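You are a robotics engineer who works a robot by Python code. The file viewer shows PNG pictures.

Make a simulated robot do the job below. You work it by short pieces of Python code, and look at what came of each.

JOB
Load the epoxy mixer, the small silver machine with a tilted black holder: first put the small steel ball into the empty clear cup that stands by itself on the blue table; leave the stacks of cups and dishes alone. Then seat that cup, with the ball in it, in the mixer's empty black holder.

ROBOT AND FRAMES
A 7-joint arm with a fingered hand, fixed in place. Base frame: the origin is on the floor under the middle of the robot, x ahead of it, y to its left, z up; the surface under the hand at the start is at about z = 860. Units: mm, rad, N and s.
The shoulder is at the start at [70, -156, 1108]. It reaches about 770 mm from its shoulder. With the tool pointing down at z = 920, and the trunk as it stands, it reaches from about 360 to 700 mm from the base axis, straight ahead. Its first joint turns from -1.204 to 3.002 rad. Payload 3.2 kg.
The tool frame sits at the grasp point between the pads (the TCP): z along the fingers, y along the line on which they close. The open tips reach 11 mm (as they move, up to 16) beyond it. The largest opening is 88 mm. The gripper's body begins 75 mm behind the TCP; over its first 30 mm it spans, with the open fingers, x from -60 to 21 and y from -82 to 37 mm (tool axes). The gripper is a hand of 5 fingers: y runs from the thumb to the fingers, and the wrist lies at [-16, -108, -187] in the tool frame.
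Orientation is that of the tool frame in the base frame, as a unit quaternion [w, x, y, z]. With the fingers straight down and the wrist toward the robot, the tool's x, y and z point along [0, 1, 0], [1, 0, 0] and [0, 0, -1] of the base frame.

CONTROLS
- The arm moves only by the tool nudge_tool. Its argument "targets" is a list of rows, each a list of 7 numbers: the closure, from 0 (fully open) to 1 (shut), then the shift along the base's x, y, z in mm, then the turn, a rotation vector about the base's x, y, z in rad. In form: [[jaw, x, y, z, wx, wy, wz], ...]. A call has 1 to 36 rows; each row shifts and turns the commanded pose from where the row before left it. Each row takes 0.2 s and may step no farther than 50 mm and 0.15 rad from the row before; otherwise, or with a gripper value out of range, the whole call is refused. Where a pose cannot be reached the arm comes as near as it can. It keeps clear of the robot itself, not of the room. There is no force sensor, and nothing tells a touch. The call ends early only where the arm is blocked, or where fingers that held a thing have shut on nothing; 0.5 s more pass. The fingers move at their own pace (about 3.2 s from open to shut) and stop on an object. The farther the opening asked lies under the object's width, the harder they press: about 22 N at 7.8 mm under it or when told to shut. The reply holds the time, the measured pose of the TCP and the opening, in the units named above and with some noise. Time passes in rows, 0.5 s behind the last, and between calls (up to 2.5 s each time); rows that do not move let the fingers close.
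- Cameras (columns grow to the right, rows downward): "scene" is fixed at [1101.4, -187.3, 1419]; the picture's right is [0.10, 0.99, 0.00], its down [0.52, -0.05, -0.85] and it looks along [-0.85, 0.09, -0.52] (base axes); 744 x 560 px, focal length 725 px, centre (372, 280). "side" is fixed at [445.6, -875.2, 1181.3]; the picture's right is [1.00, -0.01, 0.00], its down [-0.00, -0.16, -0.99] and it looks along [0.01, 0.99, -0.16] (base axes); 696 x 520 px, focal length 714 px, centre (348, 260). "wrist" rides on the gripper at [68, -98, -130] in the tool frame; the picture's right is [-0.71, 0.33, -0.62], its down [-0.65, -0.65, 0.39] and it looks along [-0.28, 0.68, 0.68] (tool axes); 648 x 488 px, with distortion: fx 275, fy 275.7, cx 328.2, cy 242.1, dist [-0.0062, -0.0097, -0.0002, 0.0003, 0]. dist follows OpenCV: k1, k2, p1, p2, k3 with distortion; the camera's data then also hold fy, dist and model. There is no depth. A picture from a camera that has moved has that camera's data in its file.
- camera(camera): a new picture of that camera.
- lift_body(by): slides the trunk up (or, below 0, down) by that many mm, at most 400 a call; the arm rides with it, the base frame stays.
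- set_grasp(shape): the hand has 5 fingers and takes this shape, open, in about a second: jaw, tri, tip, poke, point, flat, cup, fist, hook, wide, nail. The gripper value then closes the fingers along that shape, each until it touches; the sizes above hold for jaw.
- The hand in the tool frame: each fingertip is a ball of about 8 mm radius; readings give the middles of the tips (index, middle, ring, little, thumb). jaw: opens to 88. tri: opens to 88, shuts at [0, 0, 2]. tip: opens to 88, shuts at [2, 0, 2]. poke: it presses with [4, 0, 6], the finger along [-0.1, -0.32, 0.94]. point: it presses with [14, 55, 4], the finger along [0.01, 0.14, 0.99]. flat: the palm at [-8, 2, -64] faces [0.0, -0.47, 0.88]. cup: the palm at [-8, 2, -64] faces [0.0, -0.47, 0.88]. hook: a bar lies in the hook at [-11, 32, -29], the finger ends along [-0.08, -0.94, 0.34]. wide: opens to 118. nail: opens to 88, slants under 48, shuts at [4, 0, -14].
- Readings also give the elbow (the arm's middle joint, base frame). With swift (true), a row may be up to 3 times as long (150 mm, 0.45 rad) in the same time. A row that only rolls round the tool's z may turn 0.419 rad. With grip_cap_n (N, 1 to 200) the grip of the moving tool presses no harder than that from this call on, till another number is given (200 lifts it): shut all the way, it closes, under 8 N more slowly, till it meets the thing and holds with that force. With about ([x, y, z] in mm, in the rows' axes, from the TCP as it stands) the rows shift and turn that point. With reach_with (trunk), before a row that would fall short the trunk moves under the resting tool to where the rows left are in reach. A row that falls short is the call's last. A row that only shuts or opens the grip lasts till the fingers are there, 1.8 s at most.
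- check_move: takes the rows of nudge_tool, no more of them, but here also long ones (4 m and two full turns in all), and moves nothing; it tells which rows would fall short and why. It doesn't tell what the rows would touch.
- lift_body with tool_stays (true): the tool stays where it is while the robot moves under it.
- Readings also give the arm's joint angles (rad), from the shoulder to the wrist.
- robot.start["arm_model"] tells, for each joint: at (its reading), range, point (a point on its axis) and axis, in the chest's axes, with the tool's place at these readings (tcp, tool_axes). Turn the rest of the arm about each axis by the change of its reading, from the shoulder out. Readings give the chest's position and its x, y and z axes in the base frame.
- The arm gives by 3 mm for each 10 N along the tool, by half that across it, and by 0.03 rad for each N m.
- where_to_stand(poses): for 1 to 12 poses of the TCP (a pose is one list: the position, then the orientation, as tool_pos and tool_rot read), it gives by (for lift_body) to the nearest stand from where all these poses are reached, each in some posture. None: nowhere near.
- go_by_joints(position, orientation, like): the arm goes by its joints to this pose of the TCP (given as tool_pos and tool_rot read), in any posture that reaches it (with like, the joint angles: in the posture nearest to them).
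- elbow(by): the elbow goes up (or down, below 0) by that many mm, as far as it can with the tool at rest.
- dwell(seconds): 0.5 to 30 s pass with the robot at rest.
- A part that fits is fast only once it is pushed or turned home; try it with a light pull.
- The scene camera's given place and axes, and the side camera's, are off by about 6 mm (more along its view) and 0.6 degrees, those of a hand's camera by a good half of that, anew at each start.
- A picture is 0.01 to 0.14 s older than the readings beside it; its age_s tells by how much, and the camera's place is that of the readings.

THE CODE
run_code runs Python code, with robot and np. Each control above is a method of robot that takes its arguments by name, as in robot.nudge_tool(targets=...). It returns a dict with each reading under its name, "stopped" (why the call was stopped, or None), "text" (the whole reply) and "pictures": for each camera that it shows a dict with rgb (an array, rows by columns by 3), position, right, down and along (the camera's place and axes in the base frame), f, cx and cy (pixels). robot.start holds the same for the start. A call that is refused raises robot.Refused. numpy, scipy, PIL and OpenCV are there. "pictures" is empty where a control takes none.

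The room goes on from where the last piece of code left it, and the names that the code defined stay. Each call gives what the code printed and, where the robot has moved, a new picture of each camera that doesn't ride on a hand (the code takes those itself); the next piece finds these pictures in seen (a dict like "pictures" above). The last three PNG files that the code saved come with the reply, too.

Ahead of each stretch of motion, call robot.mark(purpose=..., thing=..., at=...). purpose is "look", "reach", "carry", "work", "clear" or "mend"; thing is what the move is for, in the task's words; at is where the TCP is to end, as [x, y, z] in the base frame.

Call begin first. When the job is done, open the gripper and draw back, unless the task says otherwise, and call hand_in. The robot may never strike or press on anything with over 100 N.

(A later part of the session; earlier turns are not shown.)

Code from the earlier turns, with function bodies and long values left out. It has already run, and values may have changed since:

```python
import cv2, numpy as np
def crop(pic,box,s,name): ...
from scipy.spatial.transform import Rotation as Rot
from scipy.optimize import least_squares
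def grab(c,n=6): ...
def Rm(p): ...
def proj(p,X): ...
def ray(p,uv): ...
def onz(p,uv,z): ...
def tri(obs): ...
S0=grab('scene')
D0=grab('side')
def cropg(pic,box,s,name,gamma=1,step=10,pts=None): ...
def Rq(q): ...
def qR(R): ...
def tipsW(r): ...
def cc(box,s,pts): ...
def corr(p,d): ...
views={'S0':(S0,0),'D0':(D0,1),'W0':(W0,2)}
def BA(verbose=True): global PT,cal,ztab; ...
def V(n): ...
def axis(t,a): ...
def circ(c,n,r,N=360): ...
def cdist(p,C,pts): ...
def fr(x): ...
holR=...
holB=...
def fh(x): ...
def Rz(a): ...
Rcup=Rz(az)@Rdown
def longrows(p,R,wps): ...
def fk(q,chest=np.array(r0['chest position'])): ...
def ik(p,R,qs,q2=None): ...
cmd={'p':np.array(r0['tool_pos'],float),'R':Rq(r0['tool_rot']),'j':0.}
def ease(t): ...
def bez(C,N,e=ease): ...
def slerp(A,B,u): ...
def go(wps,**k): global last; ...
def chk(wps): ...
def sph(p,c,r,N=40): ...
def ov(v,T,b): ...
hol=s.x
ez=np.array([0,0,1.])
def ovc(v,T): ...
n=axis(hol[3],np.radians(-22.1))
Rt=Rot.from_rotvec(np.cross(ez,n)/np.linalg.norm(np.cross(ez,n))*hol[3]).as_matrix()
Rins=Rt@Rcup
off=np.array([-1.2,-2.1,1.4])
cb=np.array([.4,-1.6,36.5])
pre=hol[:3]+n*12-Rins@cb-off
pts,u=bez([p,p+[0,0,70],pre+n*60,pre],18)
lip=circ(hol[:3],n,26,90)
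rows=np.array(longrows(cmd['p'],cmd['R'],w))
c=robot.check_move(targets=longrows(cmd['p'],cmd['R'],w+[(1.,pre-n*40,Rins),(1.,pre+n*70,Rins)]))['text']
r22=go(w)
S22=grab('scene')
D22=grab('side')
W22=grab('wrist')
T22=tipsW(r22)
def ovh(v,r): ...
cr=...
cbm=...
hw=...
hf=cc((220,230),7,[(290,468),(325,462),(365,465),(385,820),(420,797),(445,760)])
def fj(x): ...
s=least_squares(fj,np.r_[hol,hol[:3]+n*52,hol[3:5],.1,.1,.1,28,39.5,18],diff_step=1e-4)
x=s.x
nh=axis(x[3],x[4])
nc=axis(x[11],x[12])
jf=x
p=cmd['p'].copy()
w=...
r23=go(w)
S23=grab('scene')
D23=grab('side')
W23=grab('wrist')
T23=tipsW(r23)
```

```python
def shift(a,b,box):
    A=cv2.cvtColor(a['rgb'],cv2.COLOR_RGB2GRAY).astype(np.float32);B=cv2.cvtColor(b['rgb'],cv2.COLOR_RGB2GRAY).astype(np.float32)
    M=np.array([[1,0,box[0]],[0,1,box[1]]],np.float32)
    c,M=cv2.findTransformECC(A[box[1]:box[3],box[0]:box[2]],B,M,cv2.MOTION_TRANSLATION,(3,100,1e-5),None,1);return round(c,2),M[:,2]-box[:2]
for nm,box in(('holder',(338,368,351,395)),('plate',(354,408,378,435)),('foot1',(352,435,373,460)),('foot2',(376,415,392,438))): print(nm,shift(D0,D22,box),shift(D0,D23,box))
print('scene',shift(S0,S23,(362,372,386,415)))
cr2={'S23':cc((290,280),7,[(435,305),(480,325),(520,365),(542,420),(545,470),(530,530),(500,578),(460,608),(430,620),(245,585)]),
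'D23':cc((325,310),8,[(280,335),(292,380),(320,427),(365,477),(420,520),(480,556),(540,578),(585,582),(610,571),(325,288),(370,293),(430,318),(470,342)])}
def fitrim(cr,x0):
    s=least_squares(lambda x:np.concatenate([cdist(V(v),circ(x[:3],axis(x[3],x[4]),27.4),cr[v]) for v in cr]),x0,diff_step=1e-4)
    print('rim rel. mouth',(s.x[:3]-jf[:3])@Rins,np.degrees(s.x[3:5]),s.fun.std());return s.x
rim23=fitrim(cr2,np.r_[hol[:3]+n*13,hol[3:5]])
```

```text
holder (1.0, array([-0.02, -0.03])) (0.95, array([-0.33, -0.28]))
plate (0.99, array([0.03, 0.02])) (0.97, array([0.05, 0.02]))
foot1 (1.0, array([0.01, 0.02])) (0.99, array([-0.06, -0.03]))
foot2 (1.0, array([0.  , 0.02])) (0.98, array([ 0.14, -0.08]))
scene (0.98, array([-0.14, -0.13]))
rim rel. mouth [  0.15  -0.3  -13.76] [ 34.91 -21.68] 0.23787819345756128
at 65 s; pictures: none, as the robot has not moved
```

```python
p=cmd['p'].copy();tgt=p+Rins@[0,.5,1.3]
robot.mark(purpose='work',thing='clear cup in the black holder',at=(tgt+off).tolist())
go([(1.,(p+tgt)/2,Rins),(1.,tgt,Rins)])
end=tgt+n*70+[0,0,25]
robot.mark(purpose='clear',thing='clear cup in the black holder',at=(end+off).tolist())
r24=go([(.15,tgt,Rins)])
D24=grab('side',2);cropg(D24,(325,310,455,460),6,'c.png',.6)
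assert r24['finger_gap']>66
pts,u=bez([tgt,tgt+n*55,end],9)
r25=go([(.15*(1-a),q,Rins) for q,a in zip(pts,u)])
S25=grab('scene');D25=grab('side');W25=grab('wrist')
views.update(S25=(S25,0),D25=(D25,1),W25=(W25,2))
cropg(S25,(290,280,400,420),7,'a.png',.6)
cropg(D25,(325,310,455,460),8,'b.png',.6)
cropg(W25,(200,230,380,380),6,'c.png',.6)
```

```text
time: 66.0
tool_pos: [492.2, -156.6, 945.9]
tool_rot: [-0.26, 0.789, 0.528, -0.175]
finger_gap: 47.7
shape: tri
fingertips: [[10.7, 29.8, 2.8], [-9.4, 29.2, 3.0], [-28.6, -2.9, -52.9], [-41.3, -5.5, -58.0], [0.9, -32.4, 2.0]]
joint angles: [2.532, 0.012, -0.063, 1.508, 0.024, -1.018, 0.321]
elbow: [237.1, -159.8, 1295.2]
joints allow a turn about the tool's z of: [1.396, -1.92]
trunk travel left (down, up): [-733.0, 107.0]
chest position: [1.0, -0.6, 1106.7]
chest axes: [[1.0, 0.0, -0.0008], [0.0, 1.0, 0.001], [0.0008, -0.001, 1.0]]
cmd [ 492.42 -155.43  945.4 ] rot err [-0.   -0.08 -0.13]
time: 67.5
tool_pos: [490.8, -156.7, 945.7]
tool_rot: [-0.261, 0.79, 0.527, -0.175]
finger_gap: 75.0
shape: tri
fingertips: [[8.9, 44.2, -0.2], [-9.2, 44.6, 3.0], [-28.6, -3.9, -49.0], [-42.0, -6.6, -52.9], [-0.3, -46.2, 2.7]]
joint angles: [2.532, 0.01, -0.063, 1.513, 0.026, -1.012, 0.321]
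elbow: [237.1, -159.8, 1295.2]
joints allow a turn about the tool's z of: [1.396, -1.92]
trunk travel left (down, up): [-733.0, 107.0]
chest position: [1.0, -0.6, 1106.7]
chest axes: [[1.0, 0.0, -0.0009], [0.0, 1.0, 0.001], [0.0009, -0.001, 1.0]]
cmd [ 492.42 -155.43  945.4 ] rot err [ 0.04 -0.01 -0.3 ]
time: 69.7
tool_pos: [530.6, -173.0, 1027.2]
tool_rot: [-0.26, 0.79, 0.527, -0.175]
finger_gap: 84.1
shape: tri
fingertips: [[9.8, 46.1, -0.3], [-8.7, 50.9, 2.7], [-27.7, -4.4, -47.0], [-42.0, -6.6, -52.9], [0.2, -52.0, 1.7]]
joint angles: [2.473, 0.04, -0.082, 1.131, 0.014, -1.332, 0.3]
elbow: [243.1, -166.9, 1284.3]
joints allow a turn about the tool's z of: [0.873, -1.396]
trunk travel left (down, up): [-733.0, 107.0]
chest position: [1.1, -0.6, 1106.7]
chest axes: [[1.0, 0.0, -0.0009], [0.0, 1.0, 0.001], [0.0009, -0.001, 1.0]]
cmd [ 531.1  -171.14 1026.58] rot err [-0.05 -0.07 -0.28]
at 70 s; pictures: scene, side, a.png, b.png, c.png
```

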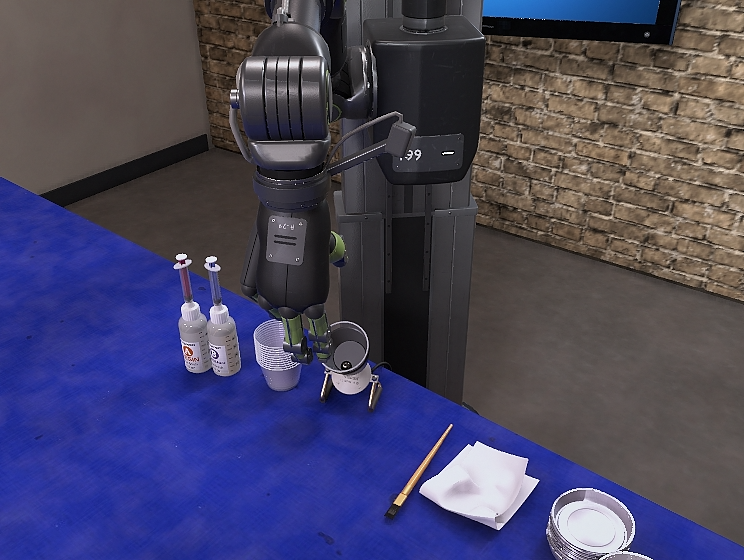

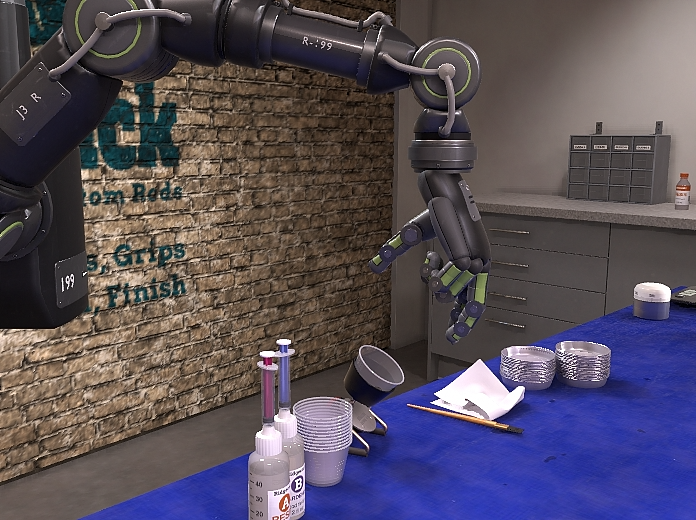

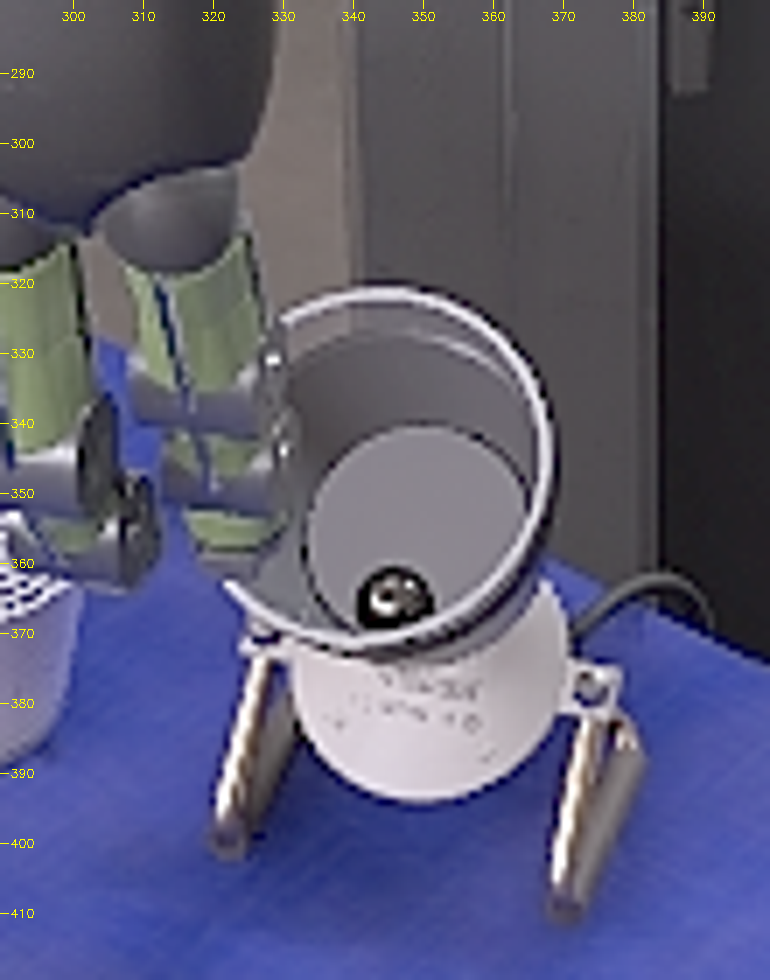

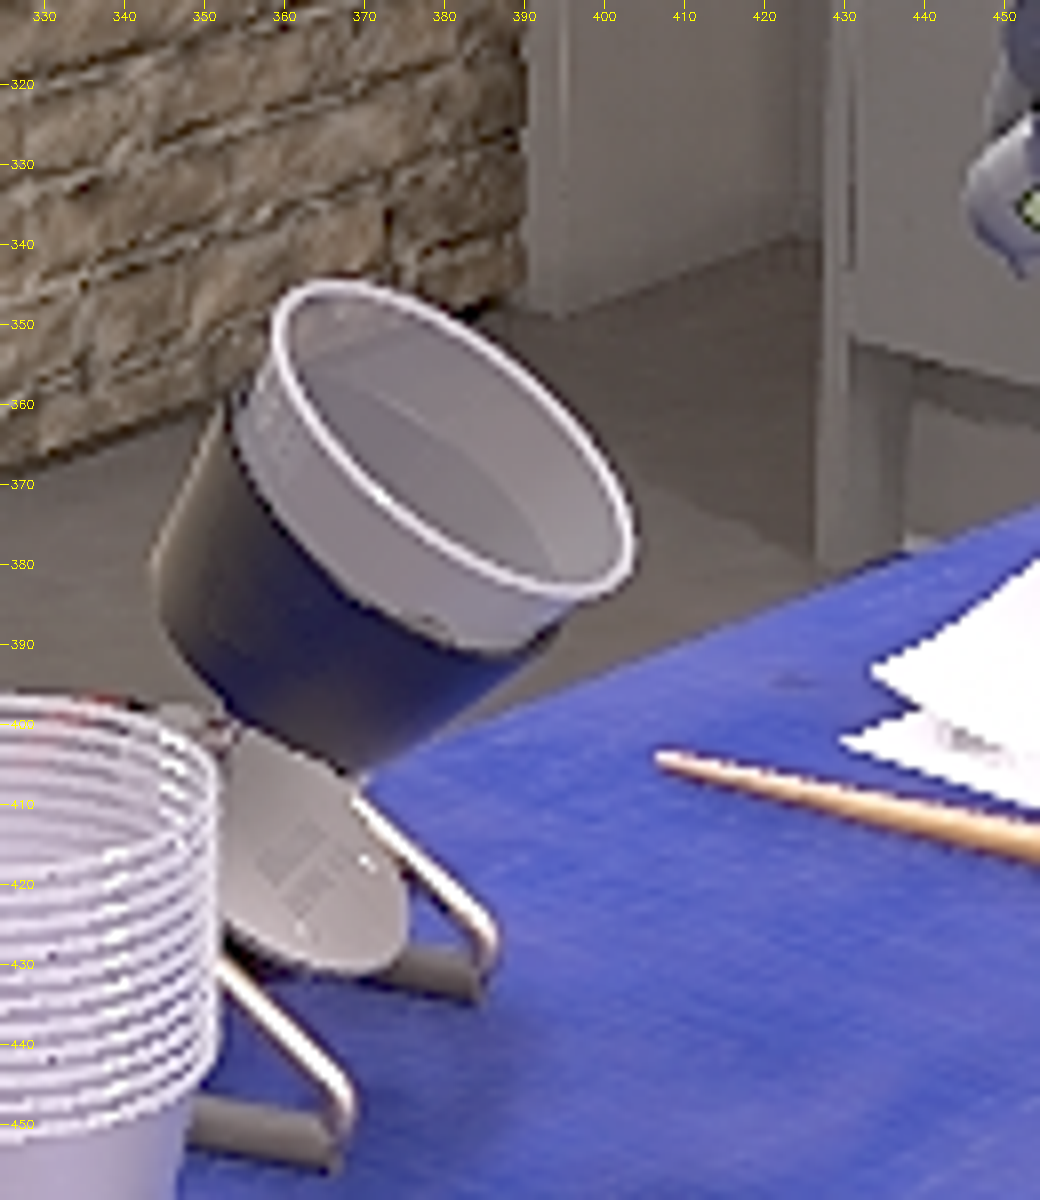

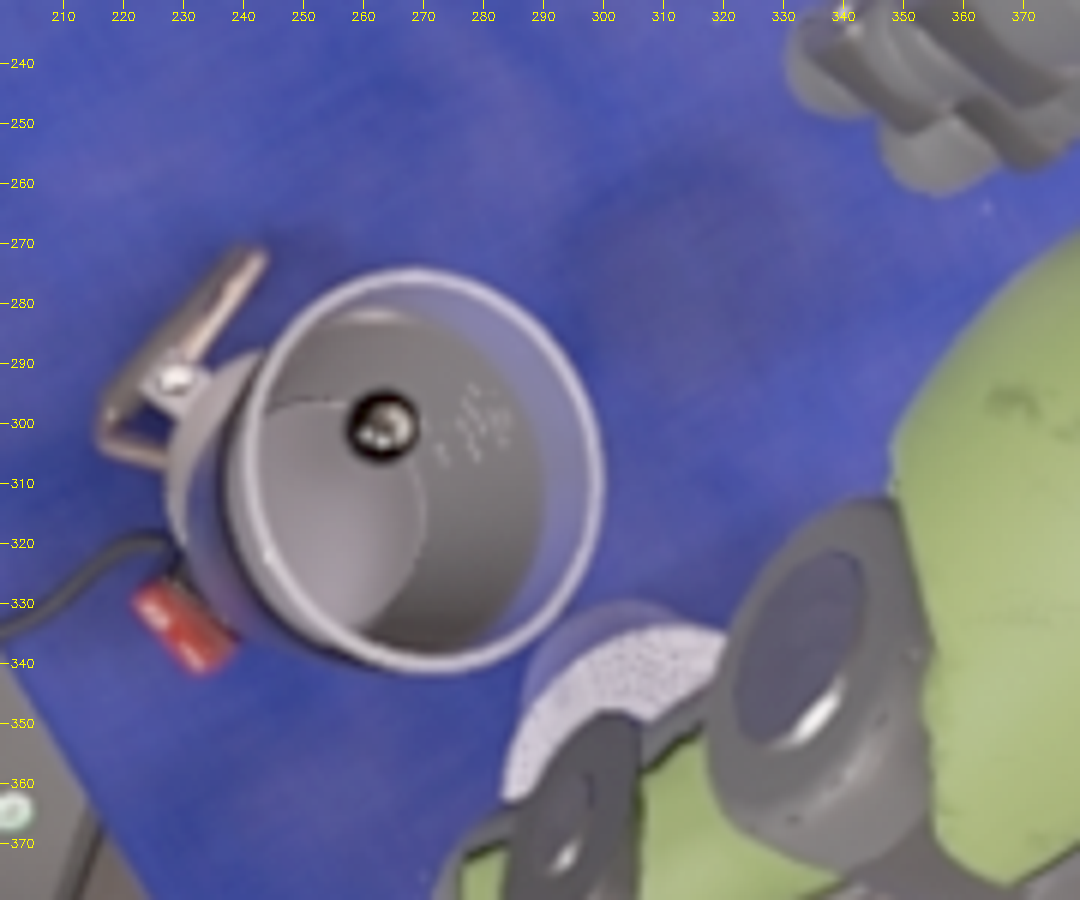

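```python
cr3={'S25':cc((290,280),7,[(290,320),(380,293),(470,320),(530,385),(545,450),(520,545),(460,612),(400,638),(340,642),(280,623),(235,590)]),
'D25':cc((325,310),8,[(280,340),(295,385),(365,480),(480,560),(565,589),(615,575),(628,535),(600,465),(540,390),(470,335),(400,298),(335,286),(295,302)])}
rim25=fitrim(cr3,rim23)
A2=onz(V('D25'),(429.5,402.2),861.3);B2=onz(V('S25'),(538.8,480),862)
print('napkin corners moved',A2-PT['A'],B2-PT['B'],'turn',np.degrees(np.arctan2(*(B2-A2)[[1,0]])-np.arctan2(*(PT['B']-PT['A'])[[1,0]])))
for nm,box in(('mixer',(352,435,373,460)),('stack',(300,420,348,480)),('bottles',(250,400,296,500)),('dishes',(530,345,608,384)),('brush',(404,402,428,412))): print(nm,shift(D0,D25,box))
```

```text
rim rel. mouth [ -0.07   0.2  -13.83] [ 36.75 -23.31] 0.26298069628041304
napkin corners moved [ 12.41 -11.45  -0.01] [  9.83 -12.26  -5.45] turn 0.8274515297576625
mixer (0.99, array([-0.1 , -0.01]))
stack (1.0, array([0., 0.]))
bottles (1.0, array([-0.02, -0.  ]))
dishes (1.0, array([-0.,  0.]))
brush (1.0, array([ 0.02, -0.03]))
at 70 s; pictures: none, as the robot has not moved
```

Request:
hand_in()

```text
Handed in.
```

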